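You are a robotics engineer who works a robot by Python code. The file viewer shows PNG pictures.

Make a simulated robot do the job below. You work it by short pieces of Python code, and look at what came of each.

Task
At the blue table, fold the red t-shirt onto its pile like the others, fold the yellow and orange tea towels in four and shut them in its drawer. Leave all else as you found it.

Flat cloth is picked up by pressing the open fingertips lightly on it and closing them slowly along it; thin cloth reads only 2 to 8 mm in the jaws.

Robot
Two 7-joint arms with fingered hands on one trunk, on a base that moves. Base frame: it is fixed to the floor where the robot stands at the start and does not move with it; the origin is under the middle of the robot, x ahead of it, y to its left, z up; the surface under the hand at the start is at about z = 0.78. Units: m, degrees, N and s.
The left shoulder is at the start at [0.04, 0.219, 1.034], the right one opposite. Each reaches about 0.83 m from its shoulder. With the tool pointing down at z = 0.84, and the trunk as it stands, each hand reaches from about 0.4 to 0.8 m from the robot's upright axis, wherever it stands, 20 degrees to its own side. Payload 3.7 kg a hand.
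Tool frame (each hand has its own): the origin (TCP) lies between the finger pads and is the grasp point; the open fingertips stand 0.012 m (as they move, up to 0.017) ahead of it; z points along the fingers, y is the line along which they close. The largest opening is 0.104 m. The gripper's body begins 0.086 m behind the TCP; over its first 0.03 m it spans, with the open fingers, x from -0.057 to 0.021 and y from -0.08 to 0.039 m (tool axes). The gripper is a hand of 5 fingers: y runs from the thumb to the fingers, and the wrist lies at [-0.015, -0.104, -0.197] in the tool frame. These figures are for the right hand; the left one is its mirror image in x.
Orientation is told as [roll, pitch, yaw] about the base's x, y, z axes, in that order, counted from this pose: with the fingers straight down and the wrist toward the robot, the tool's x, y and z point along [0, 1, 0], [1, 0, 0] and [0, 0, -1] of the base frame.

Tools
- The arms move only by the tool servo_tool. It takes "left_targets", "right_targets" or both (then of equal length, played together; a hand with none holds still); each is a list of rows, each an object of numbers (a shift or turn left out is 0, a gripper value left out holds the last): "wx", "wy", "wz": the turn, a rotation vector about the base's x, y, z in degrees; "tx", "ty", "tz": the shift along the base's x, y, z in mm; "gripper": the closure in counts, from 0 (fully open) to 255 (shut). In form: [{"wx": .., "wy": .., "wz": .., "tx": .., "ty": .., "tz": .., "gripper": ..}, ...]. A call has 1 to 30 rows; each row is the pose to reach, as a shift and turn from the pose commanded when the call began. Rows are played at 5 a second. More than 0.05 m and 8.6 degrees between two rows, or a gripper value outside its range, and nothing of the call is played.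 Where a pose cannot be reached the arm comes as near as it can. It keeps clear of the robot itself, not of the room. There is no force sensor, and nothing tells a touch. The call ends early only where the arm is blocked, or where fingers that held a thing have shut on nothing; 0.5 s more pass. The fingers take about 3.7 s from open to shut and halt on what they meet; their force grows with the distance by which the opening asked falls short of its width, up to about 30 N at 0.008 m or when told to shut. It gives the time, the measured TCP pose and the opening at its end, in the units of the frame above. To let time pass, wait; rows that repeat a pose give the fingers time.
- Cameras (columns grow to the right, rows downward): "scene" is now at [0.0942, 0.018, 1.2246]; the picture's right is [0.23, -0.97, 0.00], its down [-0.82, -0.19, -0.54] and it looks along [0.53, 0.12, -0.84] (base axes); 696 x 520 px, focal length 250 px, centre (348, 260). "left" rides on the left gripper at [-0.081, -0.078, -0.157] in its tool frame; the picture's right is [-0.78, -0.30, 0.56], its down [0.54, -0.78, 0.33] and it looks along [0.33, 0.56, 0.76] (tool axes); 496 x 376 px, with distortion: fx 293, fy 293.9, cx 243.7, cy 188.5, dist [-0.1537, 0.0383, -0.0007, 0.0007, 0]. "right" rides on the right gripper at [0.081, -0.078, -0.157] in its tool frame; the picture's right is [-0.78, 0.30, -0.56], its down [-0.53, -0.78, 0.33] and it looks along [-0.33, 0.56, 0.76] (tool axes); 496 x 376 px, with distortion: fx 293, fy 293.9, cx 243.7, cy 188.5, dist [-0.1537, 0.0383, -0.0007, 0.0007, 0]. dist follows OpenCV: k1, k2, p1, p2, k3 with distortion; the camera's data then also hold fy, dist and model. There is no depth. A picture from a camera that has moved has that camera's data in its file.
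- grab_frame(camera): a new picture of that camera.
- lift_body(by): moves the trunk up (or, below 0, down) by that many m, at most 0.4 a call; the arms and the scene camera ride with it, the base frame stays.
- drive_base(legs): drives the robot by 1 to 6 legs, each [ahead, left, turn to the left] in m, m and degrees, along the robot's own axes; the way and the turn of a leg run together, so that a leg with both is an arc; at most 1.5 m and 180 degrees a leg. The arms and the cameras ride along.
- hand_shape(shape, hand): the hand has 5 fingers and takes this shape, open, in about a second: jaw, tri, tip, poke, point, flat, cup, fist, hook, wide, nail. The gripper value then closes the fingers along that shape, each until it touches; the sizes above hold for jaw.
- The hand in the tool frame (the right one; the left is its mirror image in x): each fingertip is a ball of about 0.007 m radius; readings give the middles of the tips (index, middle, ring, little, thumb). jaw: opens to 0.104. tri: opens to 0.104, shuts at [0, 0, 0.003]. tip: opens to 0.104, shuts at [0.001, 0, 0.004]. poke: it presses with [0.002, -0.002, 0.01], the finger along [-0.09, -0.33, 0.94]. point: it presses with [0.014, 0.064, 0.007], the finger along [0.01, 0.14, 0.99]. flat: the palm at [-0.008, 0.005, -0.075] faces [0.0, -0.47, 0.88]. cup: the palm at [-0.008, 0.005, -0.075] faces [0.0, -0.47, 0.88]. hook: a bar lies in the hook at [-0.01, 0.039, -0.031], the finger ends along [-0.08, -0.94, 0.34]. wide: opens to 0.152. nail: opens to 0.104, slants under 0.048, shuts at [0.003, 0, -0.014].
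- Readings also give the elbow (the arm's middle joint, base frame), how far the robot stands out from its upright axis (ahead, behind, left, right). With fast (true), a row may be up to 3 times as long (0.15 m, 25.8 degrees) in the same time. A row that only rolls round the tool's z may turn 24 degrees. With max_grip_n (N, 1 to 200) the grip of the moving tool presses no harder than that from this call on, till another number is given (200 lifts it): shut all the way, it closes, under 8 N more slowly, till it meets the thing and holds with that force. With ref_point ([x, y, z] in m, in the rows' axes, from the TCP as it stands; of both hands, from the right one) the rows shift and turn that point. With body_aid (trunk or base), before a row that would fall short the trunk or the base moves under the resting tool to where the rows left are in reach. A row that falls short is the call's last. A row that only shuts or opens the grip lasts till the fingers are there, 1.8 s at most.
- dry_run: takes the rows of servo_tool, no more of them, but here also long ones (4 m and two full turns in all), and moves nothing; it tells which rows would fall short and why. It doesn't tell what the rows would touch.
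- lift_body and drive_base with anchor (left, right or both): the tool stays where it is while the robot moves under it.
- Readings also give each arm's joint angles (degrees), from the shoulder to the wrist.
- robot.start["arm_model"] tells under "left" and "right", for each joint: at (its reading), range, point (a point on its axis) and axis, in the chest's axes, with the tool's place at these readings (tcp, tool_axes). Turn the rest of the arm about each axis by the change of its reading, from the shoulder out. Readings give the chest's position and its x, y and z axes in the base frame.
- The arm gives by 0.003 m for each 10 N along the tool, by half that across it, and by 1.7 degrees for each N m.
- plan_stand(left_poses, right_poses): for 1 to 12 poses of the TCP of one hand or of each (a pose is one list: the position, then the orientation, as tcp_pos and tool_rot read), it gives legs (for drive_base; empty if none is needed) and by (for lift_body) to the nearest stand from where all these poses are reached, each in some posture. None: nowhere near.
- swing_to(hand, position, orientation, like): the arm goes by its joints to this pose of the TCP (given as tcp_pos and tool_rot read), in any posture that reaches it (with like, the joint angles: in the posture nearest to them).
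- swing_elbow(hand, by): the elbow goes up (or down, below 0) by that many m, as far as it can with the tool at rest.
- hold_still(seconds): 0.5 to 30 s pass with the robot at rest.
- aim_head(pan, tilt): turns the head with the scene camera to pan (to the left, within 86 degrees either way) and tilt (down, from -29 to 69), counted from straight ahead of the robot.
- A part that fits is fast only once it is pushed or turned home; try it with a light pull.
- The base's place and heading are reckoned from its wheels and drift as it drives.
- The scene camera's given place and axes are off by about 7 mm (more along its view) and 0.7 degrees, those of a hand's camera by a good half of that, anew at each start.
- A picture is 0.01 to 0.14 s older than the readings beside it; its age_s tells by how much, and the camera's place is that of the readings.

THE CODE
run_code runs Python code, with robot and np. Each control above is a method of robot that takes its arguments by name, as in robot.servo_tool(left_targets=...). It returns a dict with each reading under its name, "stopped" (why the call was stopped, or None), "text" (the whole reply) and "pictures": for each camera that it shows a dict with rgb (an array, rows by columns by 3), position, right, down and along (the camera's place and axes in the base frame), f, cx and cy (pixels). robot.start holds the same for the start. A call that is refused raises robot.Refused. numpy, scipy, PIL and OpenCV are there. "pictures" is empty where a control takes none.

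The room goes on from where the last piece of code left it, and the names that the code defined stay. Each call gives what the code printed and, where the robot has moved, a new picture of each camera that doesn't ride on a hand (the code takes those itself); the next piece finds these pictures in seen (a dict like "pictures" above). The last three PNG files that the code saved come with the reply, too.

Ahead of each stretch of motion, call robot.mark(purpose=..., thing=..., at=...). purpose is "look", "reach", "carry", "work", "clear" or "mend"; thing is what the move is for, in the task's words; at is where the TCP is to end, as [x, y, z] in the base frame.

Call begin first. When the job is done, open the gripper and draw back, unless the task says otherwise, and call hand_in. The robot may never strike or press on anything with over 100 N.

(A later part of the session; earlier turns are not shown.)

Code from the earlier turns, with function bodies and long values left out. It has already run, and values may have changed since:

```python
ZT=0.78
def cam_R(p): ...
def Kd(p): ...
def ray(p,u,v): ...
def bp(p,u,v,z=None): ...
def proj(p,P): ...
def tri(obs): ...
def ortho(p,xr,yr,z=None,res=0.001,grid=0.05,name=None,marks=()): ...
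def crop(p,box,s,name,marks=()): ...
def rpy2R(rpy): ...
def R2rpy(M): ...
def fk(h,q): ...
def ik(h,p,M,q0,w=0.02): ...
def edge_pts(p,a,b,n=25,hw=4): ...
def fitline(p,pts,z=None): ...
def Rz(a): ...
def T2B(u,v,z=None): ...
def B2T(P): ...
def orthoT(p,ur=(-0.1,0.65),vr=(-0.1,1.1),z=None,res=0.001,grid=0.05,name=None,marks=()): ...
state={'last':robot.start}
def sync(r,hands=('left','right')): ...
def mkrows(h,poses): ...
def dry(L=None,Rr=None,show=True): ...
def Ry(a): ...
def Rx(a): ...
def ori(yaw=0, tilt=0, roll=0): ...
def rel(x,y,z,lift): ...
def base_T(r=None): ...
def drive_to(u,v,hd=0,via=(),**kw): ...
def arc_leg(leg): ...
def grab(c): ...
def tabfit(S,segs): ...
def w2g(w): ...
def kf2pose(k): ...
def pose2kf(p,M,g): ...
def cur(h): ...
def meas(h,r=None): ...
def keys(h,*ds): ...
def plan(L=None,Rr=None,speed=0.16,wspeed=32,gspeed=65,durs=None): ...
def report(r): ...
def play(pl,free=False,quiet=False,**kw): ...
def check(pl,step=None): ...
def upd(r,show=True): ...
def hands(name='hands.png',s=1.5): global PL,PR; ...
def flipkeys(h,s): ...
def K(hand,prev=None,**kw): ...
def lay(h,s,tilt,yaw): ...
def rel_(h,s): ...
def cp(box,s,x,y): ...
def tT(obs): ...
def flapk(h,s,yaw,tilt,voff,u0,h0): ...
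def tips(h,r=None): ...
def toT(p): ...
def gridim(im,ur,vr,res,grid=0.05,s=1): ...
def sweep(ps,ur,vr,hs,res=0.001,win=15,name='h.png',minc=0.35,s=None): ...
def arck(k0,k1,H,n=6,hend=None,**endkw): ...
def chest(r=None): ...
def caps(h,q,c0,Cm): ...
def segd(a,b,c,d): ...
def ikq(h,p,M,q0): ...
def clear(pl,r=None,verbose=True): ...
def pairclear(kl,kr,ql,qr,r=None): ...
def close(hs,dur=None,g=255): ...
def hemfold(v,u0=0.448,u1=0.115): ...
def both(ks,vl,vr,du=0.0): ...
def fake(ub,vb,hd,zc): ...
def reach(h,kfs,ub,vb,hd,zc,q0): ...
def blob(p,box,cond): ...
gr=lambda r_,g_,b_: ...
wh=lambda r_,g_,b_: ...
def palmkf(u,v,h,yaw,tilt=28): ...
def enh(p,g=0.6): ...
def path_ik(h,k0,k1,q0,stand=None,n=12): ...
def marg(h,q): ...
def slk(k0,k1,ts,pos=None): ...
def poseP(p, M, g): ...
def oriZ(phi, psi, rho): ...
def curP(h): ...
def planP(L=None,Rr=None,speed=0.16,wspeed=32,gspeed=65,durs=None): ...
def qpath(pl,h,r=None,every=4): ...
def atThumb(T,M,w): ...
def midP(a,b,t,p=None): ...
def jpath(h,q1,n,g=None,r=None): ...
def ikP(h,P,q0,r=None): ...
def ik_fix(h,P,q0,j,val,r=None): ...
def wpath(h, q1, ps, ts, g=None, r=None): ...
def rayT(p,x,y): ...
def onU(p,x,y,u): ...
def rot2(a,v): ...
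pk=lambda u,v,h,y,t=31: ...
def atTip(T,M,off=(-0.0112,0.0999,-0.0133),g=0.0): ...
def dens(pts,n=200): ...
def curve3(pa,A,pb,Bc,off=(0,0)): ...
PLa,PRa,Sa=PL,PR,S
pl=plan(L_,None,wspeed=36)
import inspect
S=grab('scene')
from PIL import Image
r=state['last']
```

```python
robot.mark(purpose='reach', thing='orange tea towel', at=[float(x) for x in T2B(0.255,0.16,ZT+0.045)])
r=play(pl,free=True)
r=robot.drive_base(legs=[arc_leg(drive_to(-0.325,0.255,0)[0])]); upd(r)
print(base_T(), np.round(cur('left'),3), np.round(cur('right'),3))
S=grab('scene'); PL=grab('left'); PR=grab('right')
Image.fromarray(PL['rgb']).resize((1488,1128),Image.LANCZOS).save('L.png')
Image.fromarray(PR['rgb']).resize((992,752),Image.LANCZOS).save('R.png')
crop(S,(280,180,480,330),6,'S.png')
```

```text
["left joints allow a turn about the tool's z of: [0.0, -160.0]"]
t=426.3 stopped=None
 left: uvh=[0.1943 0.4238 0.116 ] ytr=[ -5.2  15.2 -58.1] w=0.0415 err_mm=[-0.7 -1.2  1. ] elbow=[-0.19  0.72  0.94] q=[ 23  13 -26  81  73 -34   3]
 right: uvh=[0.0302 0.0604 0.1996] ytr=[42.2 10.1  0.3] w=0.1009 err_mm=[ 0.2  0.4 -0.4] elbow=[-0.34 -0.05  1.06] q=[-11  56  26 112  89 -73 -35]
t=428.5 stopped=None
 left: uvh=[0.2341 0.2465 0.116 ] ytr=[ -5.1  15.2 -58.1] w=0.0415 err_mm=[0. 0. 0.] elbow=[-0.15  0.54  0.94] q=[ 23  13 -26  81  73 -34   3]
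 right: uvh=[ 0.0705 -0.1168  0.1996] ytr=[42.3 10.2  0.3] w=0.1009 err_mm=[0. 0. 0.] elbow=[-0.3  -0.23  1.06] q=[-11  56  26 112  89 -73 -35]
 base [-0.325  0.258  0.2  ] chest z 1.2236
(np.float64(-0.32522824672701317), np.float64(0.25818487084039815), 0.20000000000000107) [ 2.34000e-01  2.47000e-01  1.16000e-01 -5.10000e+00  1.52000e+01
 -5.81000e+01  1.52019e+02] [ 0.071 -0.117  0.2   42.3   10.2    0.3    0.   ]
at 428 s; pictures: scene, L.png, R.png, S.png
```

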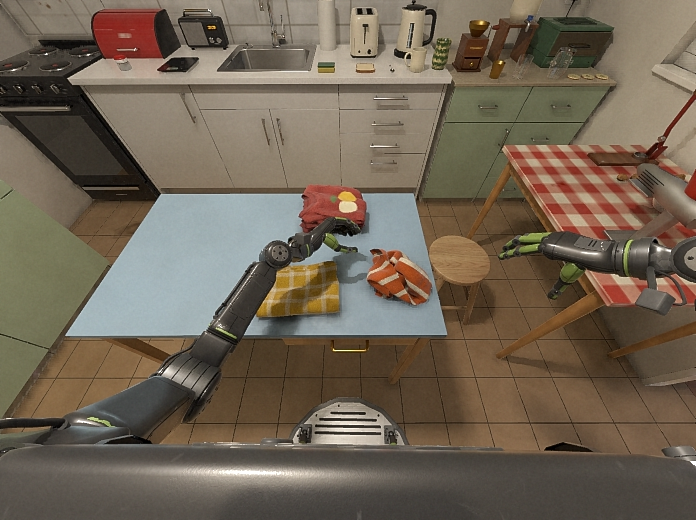

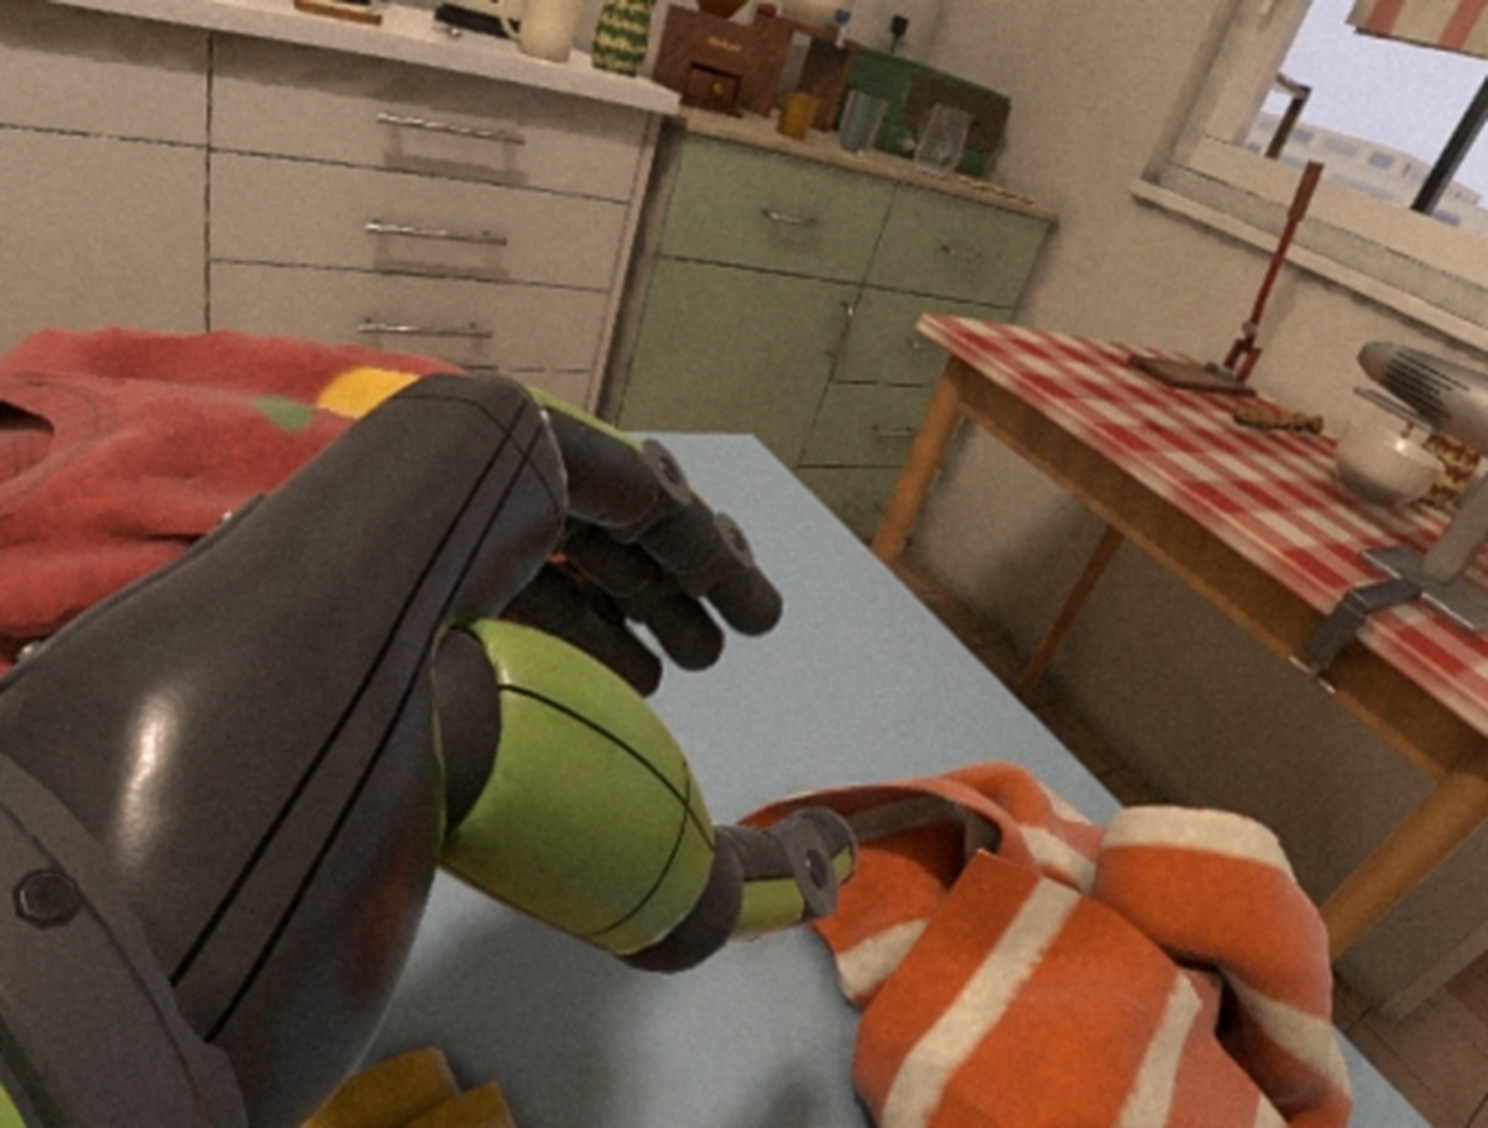

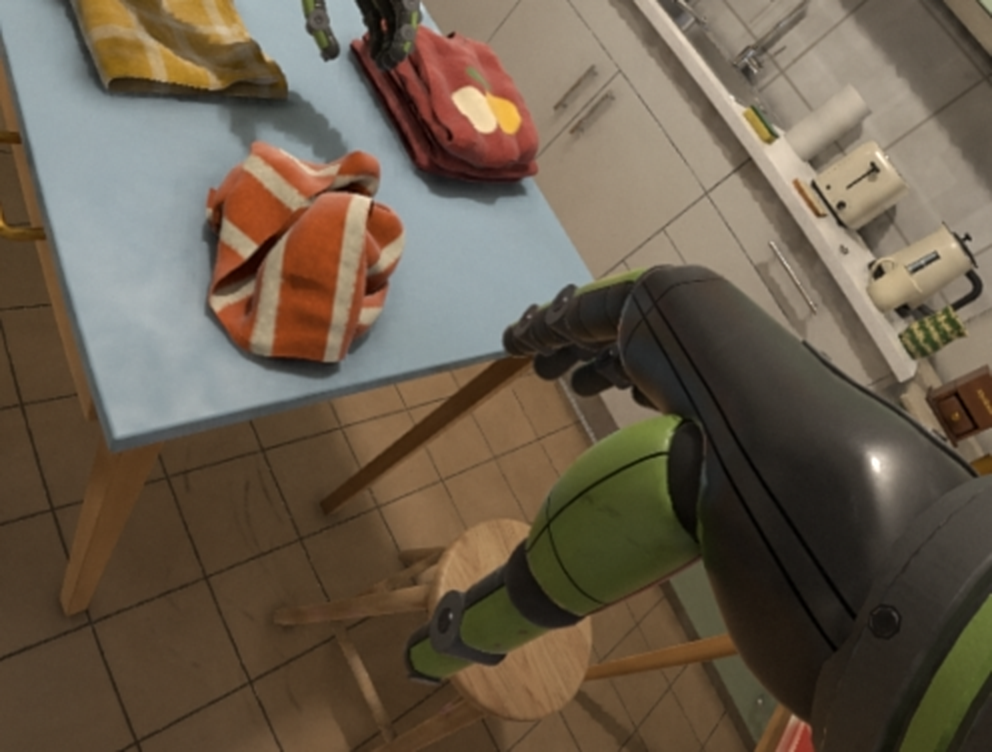

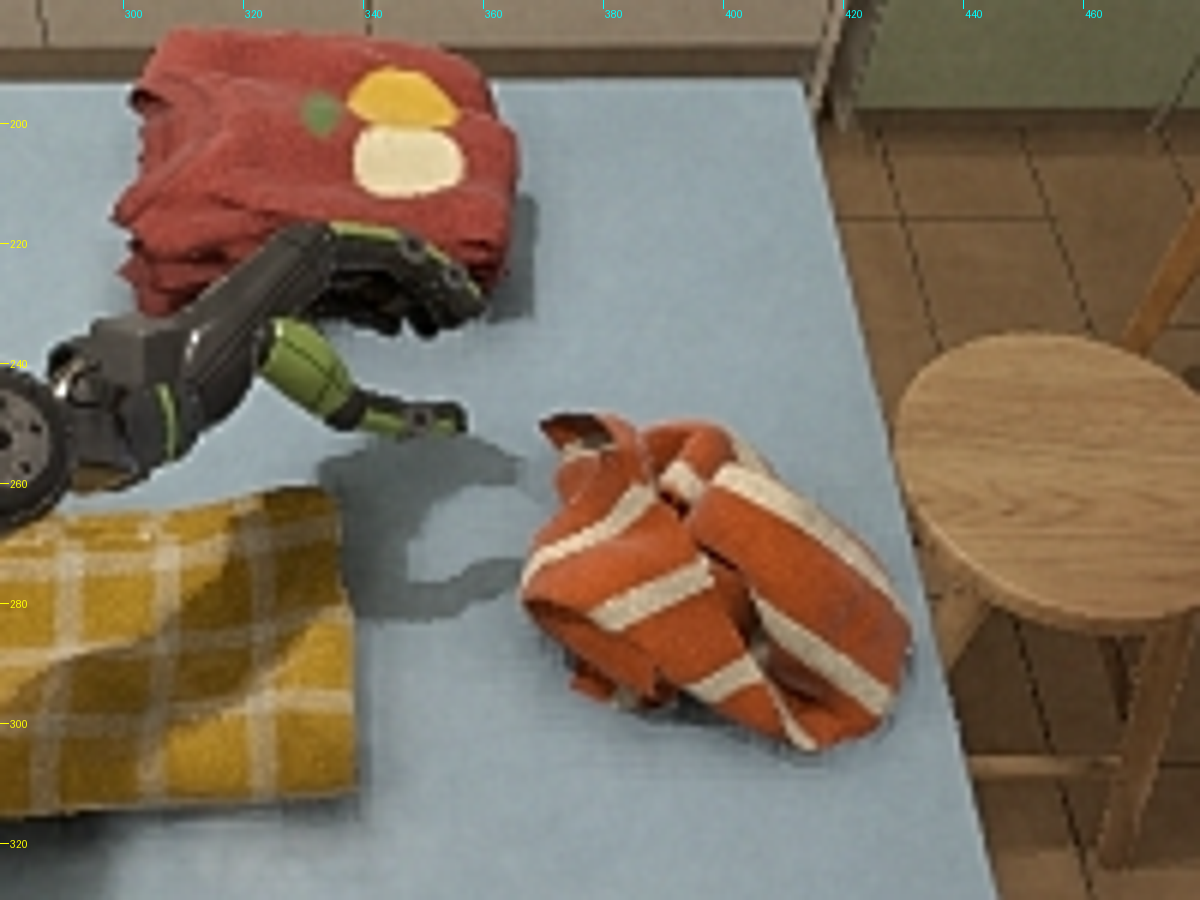

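```python
crop(PL,(230,235,400,376),8,'L.png')
crop(PLa,(240,60,340,170),10,'La.png')
crop(S,(360,240,410,300),18,'S.png')
for P in [(0.27,0.191,0.018),(0.262,0.163,0.045),(0.248,0.167,0.058),(0.205,0.165,0.082)]:
    X=T2B(P[0],P[1],ZT+P[2]); print(P, np.round(proj(PL,X),1), np.round(proj(S,X),1), np.round(proj(PLa,X),1))
print(tips('left'))
```

```text
(0.27, 0.191, 0.018) [248.5 278.5] [369.7 248.9] [255.7 158.8]
(0.262, 0.163, 0.045) [283.3 261.3] [379.6 245.5] [251.8 129.4]
(0.248, 0.167, 0.058) [292.9 263.7] [379.  246.4] [254.  122.1]
(0.205, 0.165, 0.082) [335. 282.] [381.6 252.8] [271.7  95.7]
[[0.25852076 0.23813824 0.12565056]
 [0.26468306 0.24672484 0.11235258]
 [0.26857647 0.25698728 0.10105551]
 [0.27411182 0.27679557 0.09449034]
 [0.2066452  0.24703842 0.10706121]]
at 428 s; pictures: L.png, La.png, S.png
```

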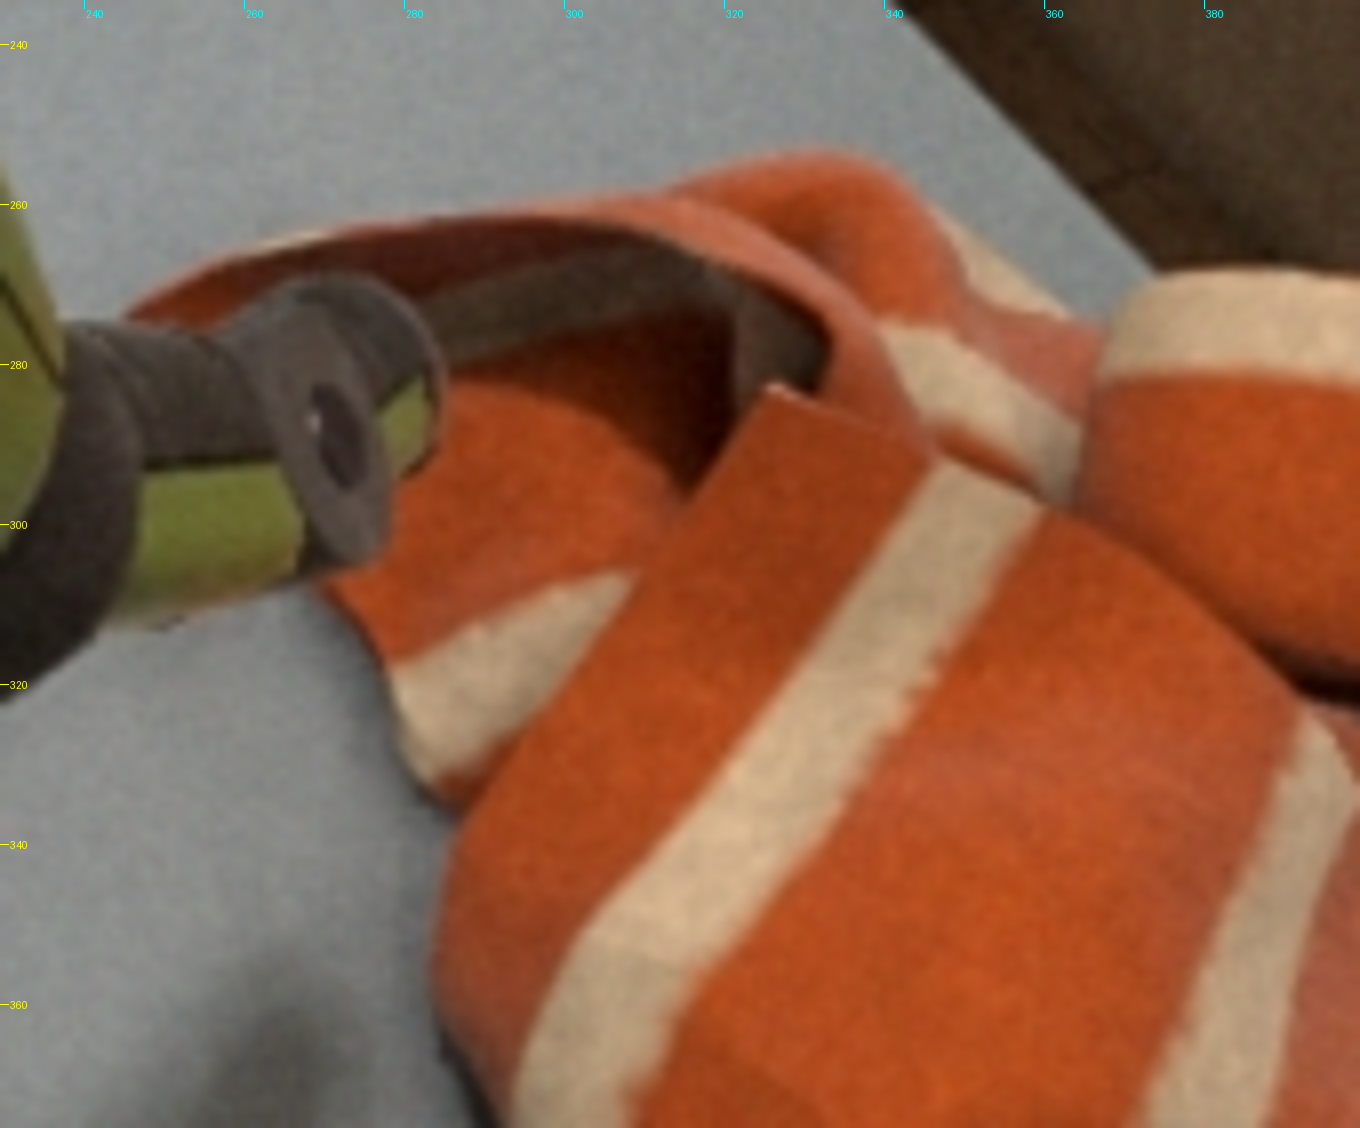

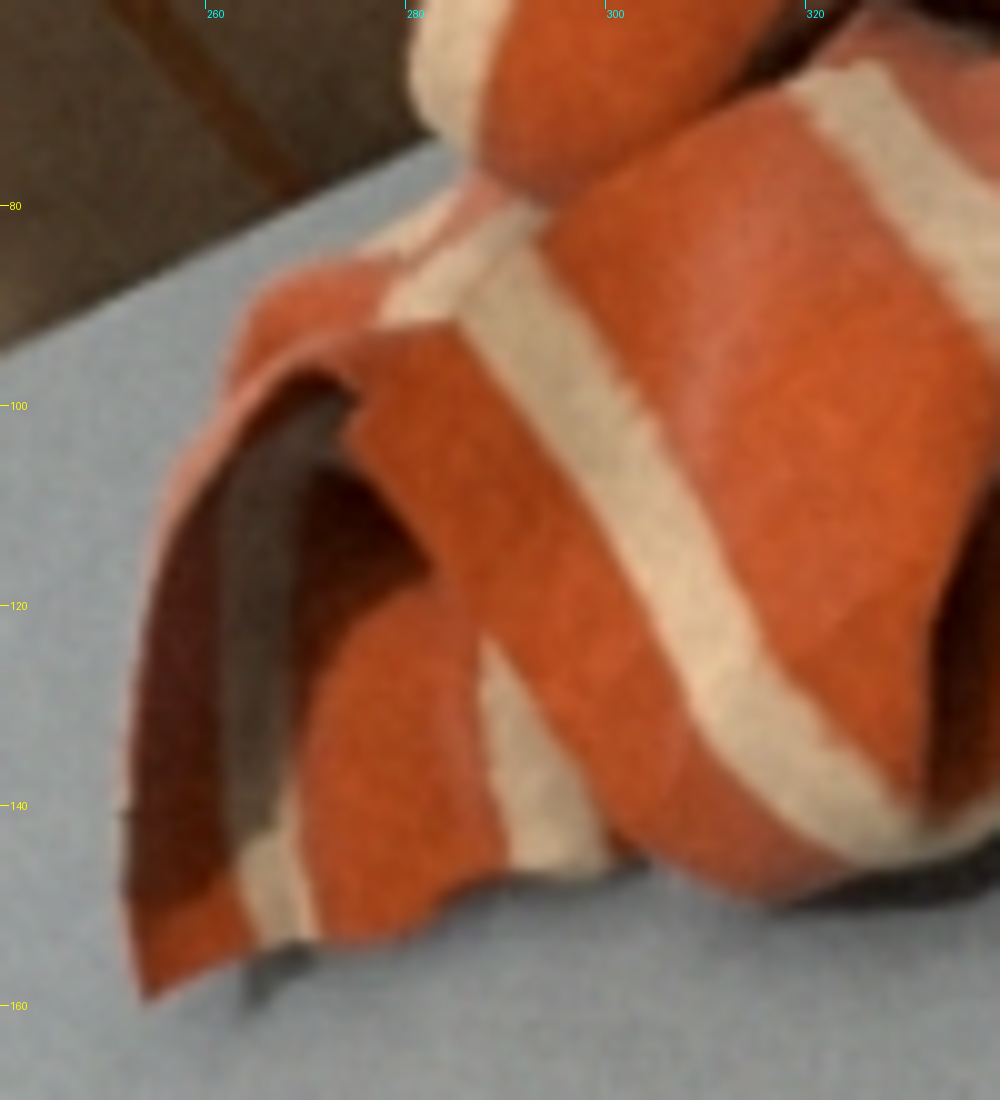

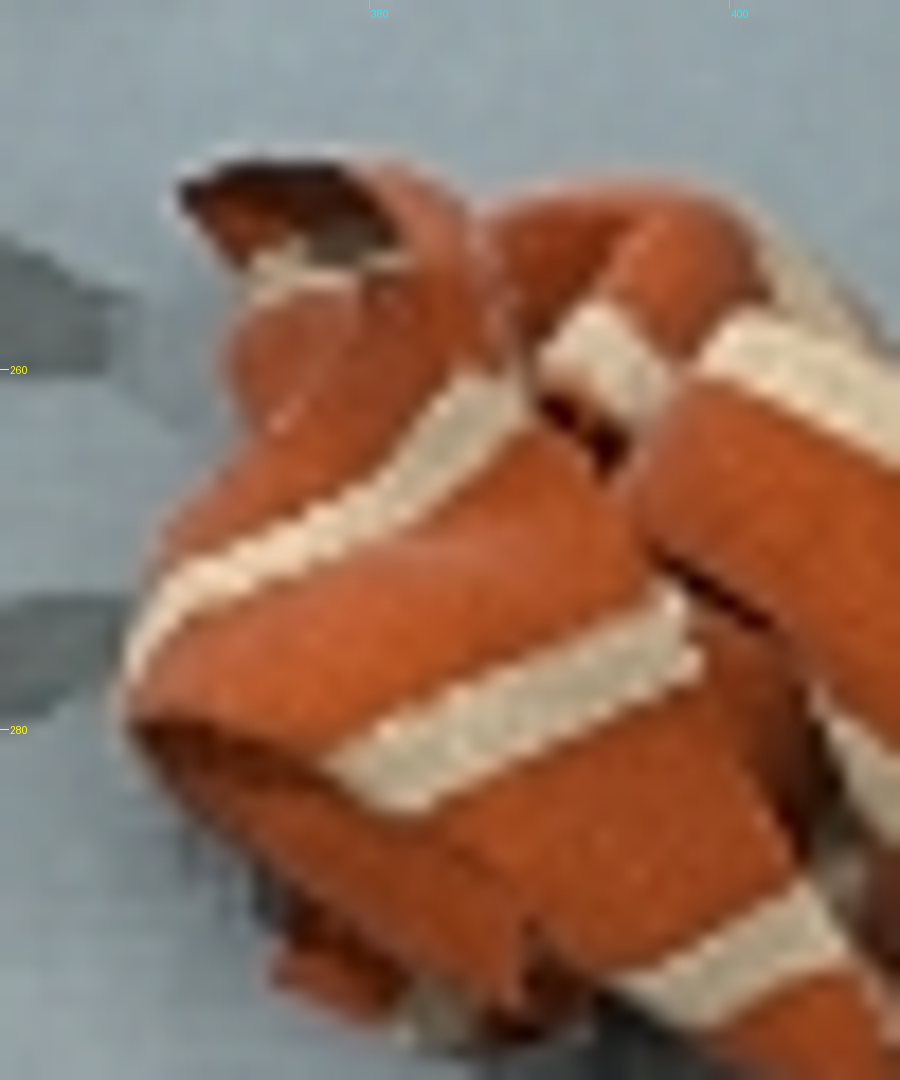

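```python
print(tT([(PL,279,319),(PLa,290,146)]))
print(tT([(PL,284,333),(PLa,300,146)]))
print('kink',tT([(PL,326,283),(PLa,273.5,103)]))
print('bulge',tT([(PL,300,285),(PLa,278,120)]))
print('bulge2',tT([(PL,287,282),(PLa,271,128)]))
print('P',tT([(PL,243,277),(PLa,254,159.5)]), tT([(S,369.3,250),(PLa,254,159.5)]))
print('stripe1 end',tT([(S,373.2,256),(PLa,271,153)]))
```

```text
(array([0.2225, 0.1794, 0.0095]), array([0.0002, 0.0002]))
(array([0.2097, 0.1806, 0.0055]), array([0.0001, 0.0001]))
kink (array([0.2152, 0.1556, 0.0649]), array([0.0001, 0.0001]))
bulge (array([0.243 , 0.1364, 0.0191]), array([0.0039, 0.0039]))
bulge2 (array([0.2463, 0.1567, 0.0275]), array([0.0036, 0.0036]))
P (array([0.2673, 0.1996, 0.0253]), array([0.0017, 0.0017])) (array([0.2688, 0.1928, 0.0182]), array([0.0028, 0.0028]))
stripe1 end (array([0.2513, 0.1803, 0.008 ]), array([0.0016, 0.0016]))
at 428 s; pictures: none, as the robot has not moved
```

```python
for hh in (0.13,0.16,0.19): print(hh, np.round(B2T(bp(S,332,217,ZT+hh)),3))
ks=keys('left',dict(u=0.256,v=0.212,h=0.064),dict(u=0.263,v=0.149,h=0.040))
pl=plan(L=ks,speed=0.09)
print(check(pl)); print(clear(pl))
p,M,g=kf2pose(ks[-1])
for loc in [(0.058,0.05,-0.04),(0.058,0.041,-0.09),(0.058,0.0,-0.129),(0.058,-0.06,-0.129),(-0.02,0.05,-0.06)]:
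    print(loc,np.round(B2T(p+M@np.array(loc)),3))
```

```text
0.13 [0.298 0.306 0.91 ]
0.16 [0.267 0.303 0.94 ]
0.19 [0.236 0.3   0.97 ]
8 rows (step 1 ): ['every row is in reach']
True
arm-arm (np.float64(0.314), (7, 'Lthumb', 'Rfingers')) table (np.float64(0.02), (7, 'Lwrist')) ikerr 0.0
(np.float64(0.314), np.float64(0.02))
(0.058, 0.05, -0.04) [0.324 0.208 0.806]
(0.058, 0.041, -0.09) [0.312 0.252 0.829]
(0.058, 0.0, -0.129) [0.271 0.289 0.838]
(0.058, -0.06, -0.129) [0.213 0.294 0.823]
(-0.02, 0.05, -0.06) [0.302 0.186 0.88 ]
at 428 s; pictures: scene
```

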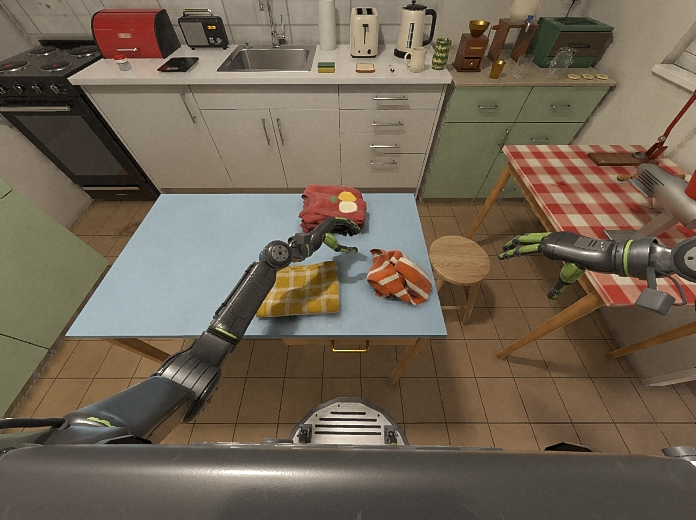

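```python
r=play(pl)
S=grab('scene'); PL=grab('left'); PR=grab('right')
crop(PL,(180,150,420,376),5,'L.png')
crop(PR,(90,20,250,150),8,'R.png')
crop(S,(330,215,420,300),12,'S.png')
```

```text
["left joints allow a turn about the tool's z of: [0.0, 0.0]"]
t=430.4 stopped=None
 left: uvh=[0.2634 0.149  0.0387] ytr=[ -5.1  15.1 -58.2] w=0.0415 err_mm=[ 0.4  0.  -1.3] elbow=[-0.1   0.45  0.96] q=[ 32  -4 -30  47  96 -25 -32]
 right: uvh=[ 0.0705 -0.1163  0.1993] ytr=[42.3 10.1  0.3] w=0.1009 err_mm=[-0.   0.5 -0.3] elbow=[-0.3  -0.23  1.06] q=[-11  56  26 112  89 -73 -35]
at 431 s; pictures: scene, L.png, R.png, S.png
```

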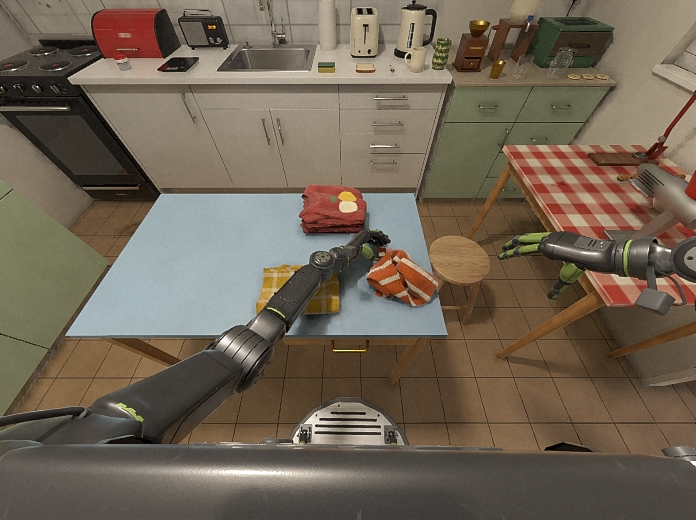

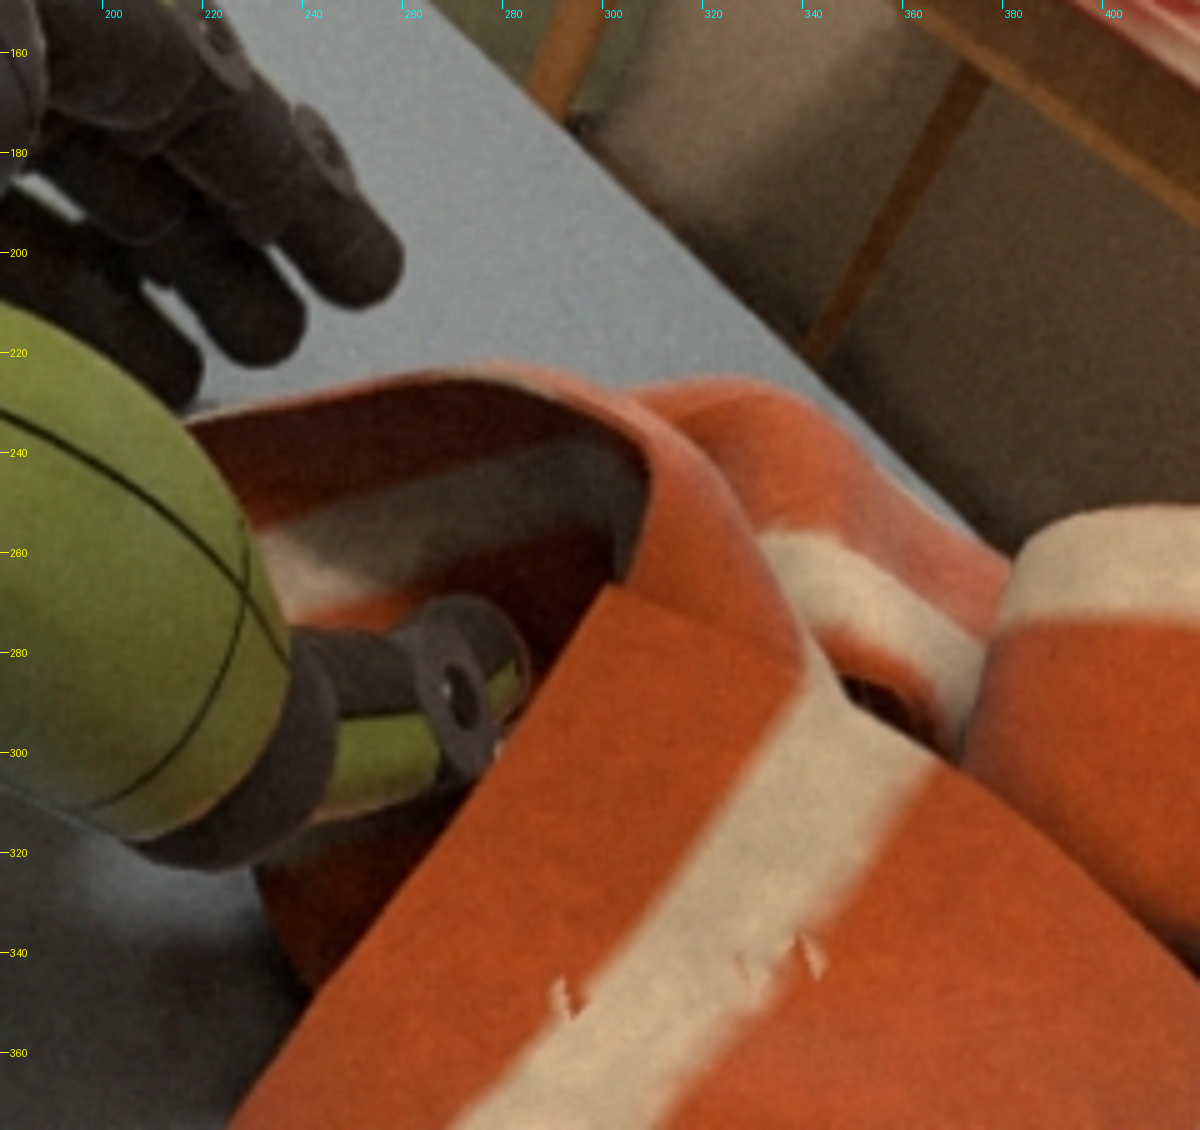

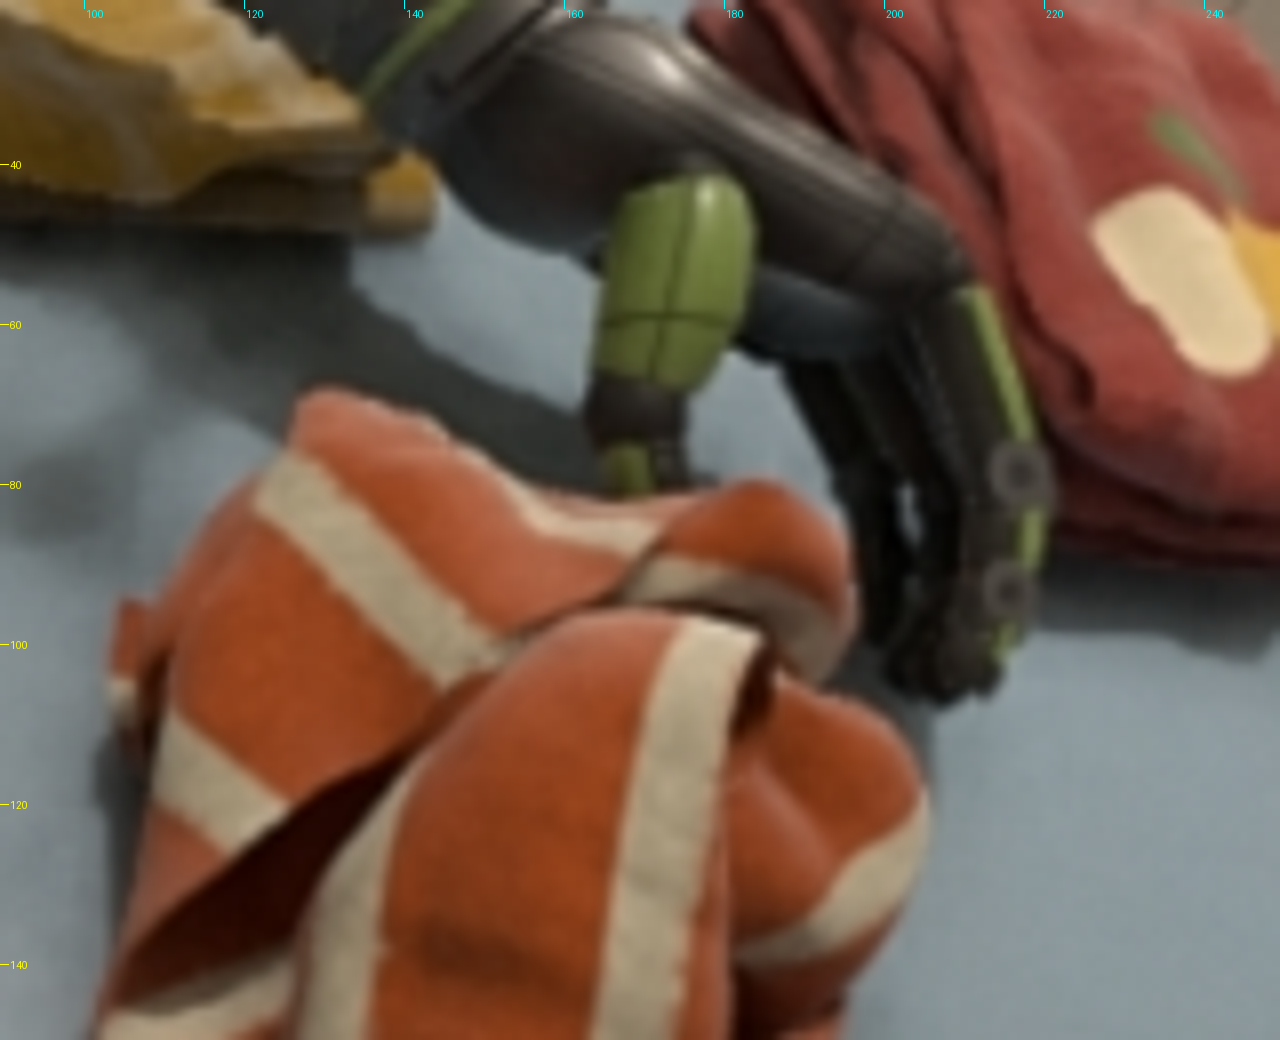

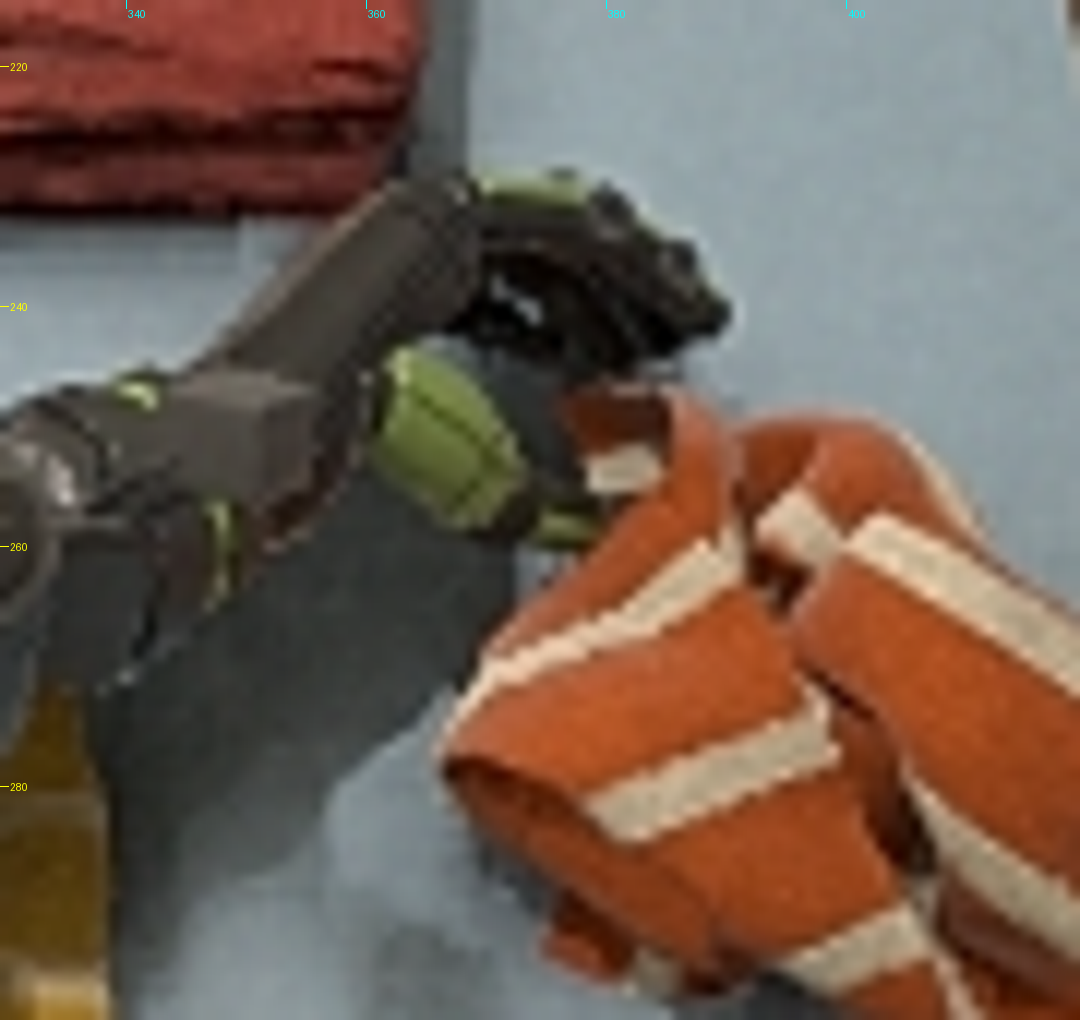

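```python
def ray2poly(p1,pt,p2,poly,ds=np.arange(0.08,0.6,0.001)):
    o,d=ray(p1,*pt) if isinstance(ray(p1,*pt),tuple) else (np.array(p1['position']),ray(p1,*pt))
    d=d/np.linalg.norm(d); poly=np.array(poly,float)
    pp=np.vstack([np.linspace(poly[i],poly[i+1],20) for i in range(len(poly)-1)])
    e=np.array([np.min(np.linalg.norm(pp-proj(p2,o+d*s),axis=1)) for s in ds])
    idx=[i for i in range(1,len(e)-1) if e[i]<=e[i-1] and e[i]<e[i+1] and e[i]<2.5]
    return [(np.round(B2T(o+d*ds[i])-[0,0,ZT],3).tolist(),round(e[i],1)) for i in idx]
polyS=[(376.3,248),(380,247.3),(384.5,247.3),(385.5,251),(384.7,255),(380,258)]
for pt in [(217,234),(240,229),(270,224),(295,229),(309,241),(301,267)]:
    print(pt, ray2poly(PL,pt,S,polyS))
p,M,g=curP('left'); print('tcp px',proj(PL,p),proj(S,p),proj(PR,p))
t=tips('left'); print(np.round(t,3)); print([np.round(proj(S,T2B(x[0],x[1],ZT+x[2])),1) for x in t])
print([np.round(proj(PL,T2B(x[0],x[1],ZT+x[2])),1) for x in t])
```

```text
(217, 234) []
(240, 229) []
(270, 224) []
(295, 229) [([0.217, 0.171, 0.098], np.float64(1.4))]
(309, 241) [([0.202, 0.18, 0.107], np.float64(0.1)), ([0.218, 0.156, 0.087], np.float64(0.0))]
(301, 267) [([0.217, 0.152, 0.069], np.float64(0.1))]
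tcp px [246.14440394 243.06769257] [384.00777075 246.2398292 ] [192.59825939  99.10114105]
[[0.288 0.141 0.048]
 [0.294 0.149 0.035]
 [0.298 0.159 0.024]
 [0.303 0.179 0.017]
 [0.236 0.15  0.03 ]]
[array([386.4, 238.4]), array([383. , 239.7]), array([379.3, 241. ]), array([372.9, 241. ]), array([384.1, 255.2])]
[array([243., 208.]), array([224.1, 217.9]), array([206.1, 227.5]), array([176.9, 232.2]), array([261.3, 285.9])]
at 431 s; pictures: none, as the robot has not moved
```

```python
ks=keys('left',dict(u=0.2645,v=0.146,h=0.038,g=w2g(0.028)),dict(u=0.265,v=0.139,h=0.036,g=w2g(0.014)))
pl=plan(L=ks,speed=0.03,gspeed=60)
r=play(pl)
r=close(['left'])
S=grab('scene'); PL=grab('left'); PR=grab('right')
crop(PL,(180,150,420,376),5,'L.png')
crop(S,(330,215,420,300),12,'S.png')
```

```text
["left joints allow a turn about the tool's z of: [0.0, 0.0]"]
t=432.5 stopped=None
 left: uvh=[0.2649 0.1391 0.0357] ytr=[ -5.1  15.2 -58.2] w=0.0107 err_mm=[-0.1  0.1 -0.3] elbow=[-0.09  0.45  0.97] q=[ 34  -3 -36  44 107 -22 -37]
 right: uvh=[ 0.0704 -0.1163  0.1997] ytr=[42.3 10.1  0.3] w=0.1009 err_mm=[-0.1  0.5  0.1] elbow=[-0.3  -0.23  1.06] q=[-11  56  26 112  89 -73 -35]
["left joints allow a turn about the tool's z of: [0.0, 0.0]"]
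t=434.7 stopped=None
 left: uvh=[0.2651 0.1394 0.036 ] ytr=[ -5.1  15.2 -58.1] w=0.0000 err_mm=[ 0.1  0.4 -0. ] elbow=[-0.09  0.45  0.97] q=[ 34  -3 -36  44 107 -22 -37]
 right: uvh=[ 0.0703 -0.1164  0.1997] ytr=[42.3 10.1  0.3] w=0.1009 err_mm=[-0.2  0.4  0.1] elbow=[-0.3  -0.23  1.06] q=[-11  56  26 112  89 -73 -35]
left [[-6.2, 5.1, 5.4], [10.1, 2.7, 3.2], [26.7, 0.1, 0.0], [1.0, -5.2, 3.0]]
at 435 s; pictures: scene, L.png, S.png
```

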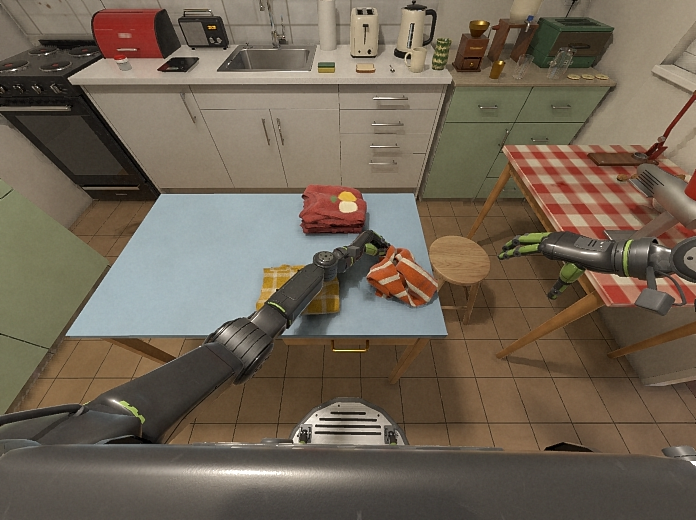

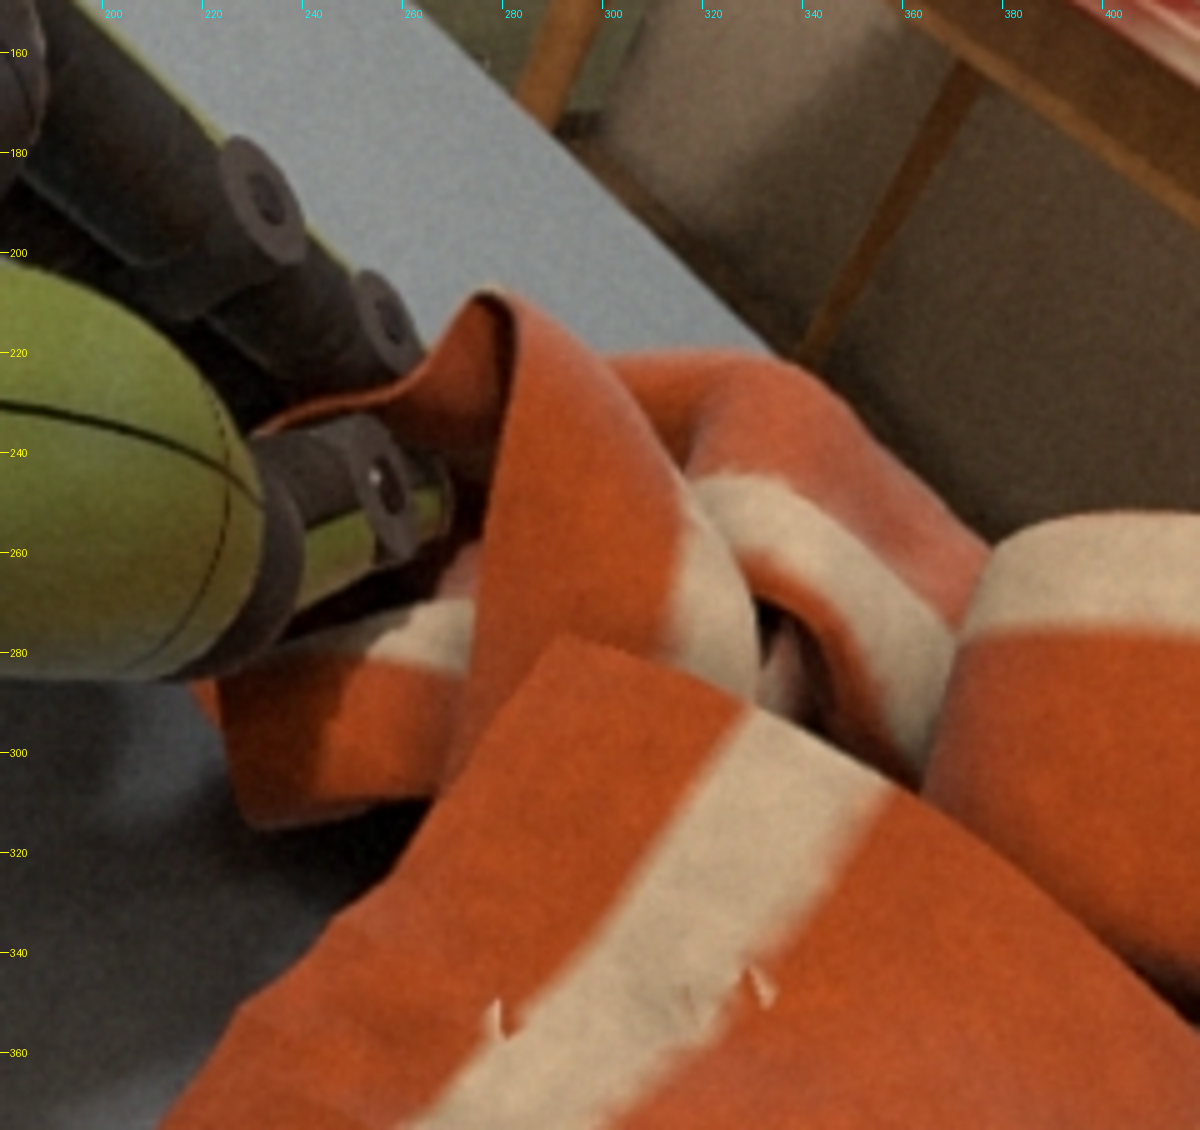

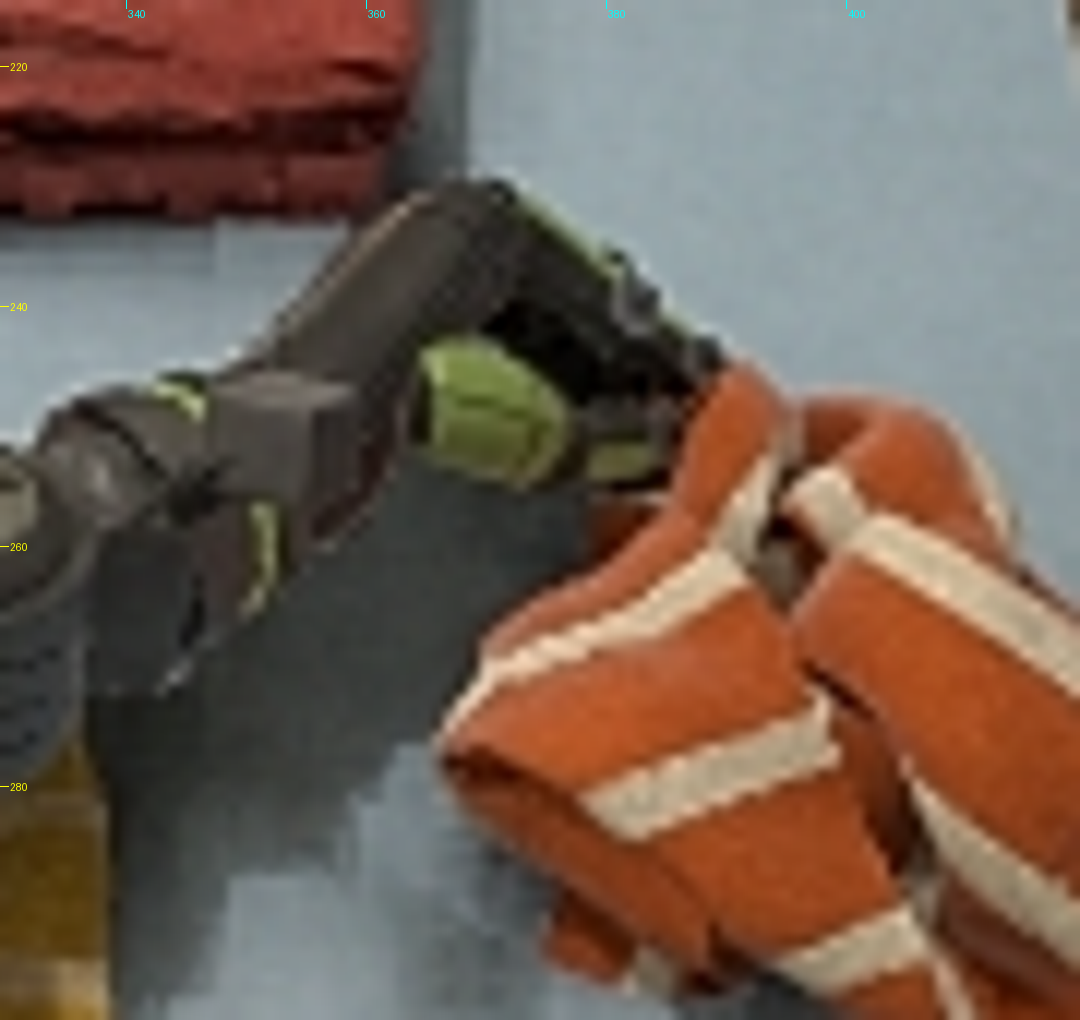

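```python
robot.mark(purpose='carry', thing='orange tea towel', at=[float(x) for x in T2B(0.21,0.17,ZT+0.53)])
ks=keys('left',dict(u=0.258,v=0.146,h=0.08,roll=-54),dict(u=0.235,v=0.155,h=0.21,roll=-36,tilt=22))
pl=plan(L=ks,speed=0.14)
print(check(pl)); clear(pl)
r=play(pl,free=True)
S=grab('scene'); PL=grab('left'); PR=grab('right')
hands()
crop(S,(310,170,470,320),7,'S.png')
```

```text
7 rows (step 1 ): ['every row is in reach']
True
arm-arm (np.float64(0.252), (6, 'Lthumb', 'Rfingers')) table (np.float64(0.044), (0, 'Lpalm')) ikerr 0.0001
["left joints allow a turn about the tool's z of: [40.0, -40.0]"]
t=437.0 stopped=None
 left: uvh=[0.2353 0.1557 0.2102] ytr=[ -5.   22.  -36.2] w=0.0000 err_mm=[0.3 0.7 0.2] elbow=[-0.09  0.51  0.98] q=[ 37   7 -45  96  14 -50  55]
 right: uvh=[ 0.0706 -0.1165  0.1996] ytr=[42.3 10.1  0.3] w=0.1009 err_mm=[0.  0.3 0. ] elbow=[-0.3  -0.23  1.06] q=[-11  56  26 112  89 -73 -35]
at 437 s; pictures: scene, hands.png, S.png
```

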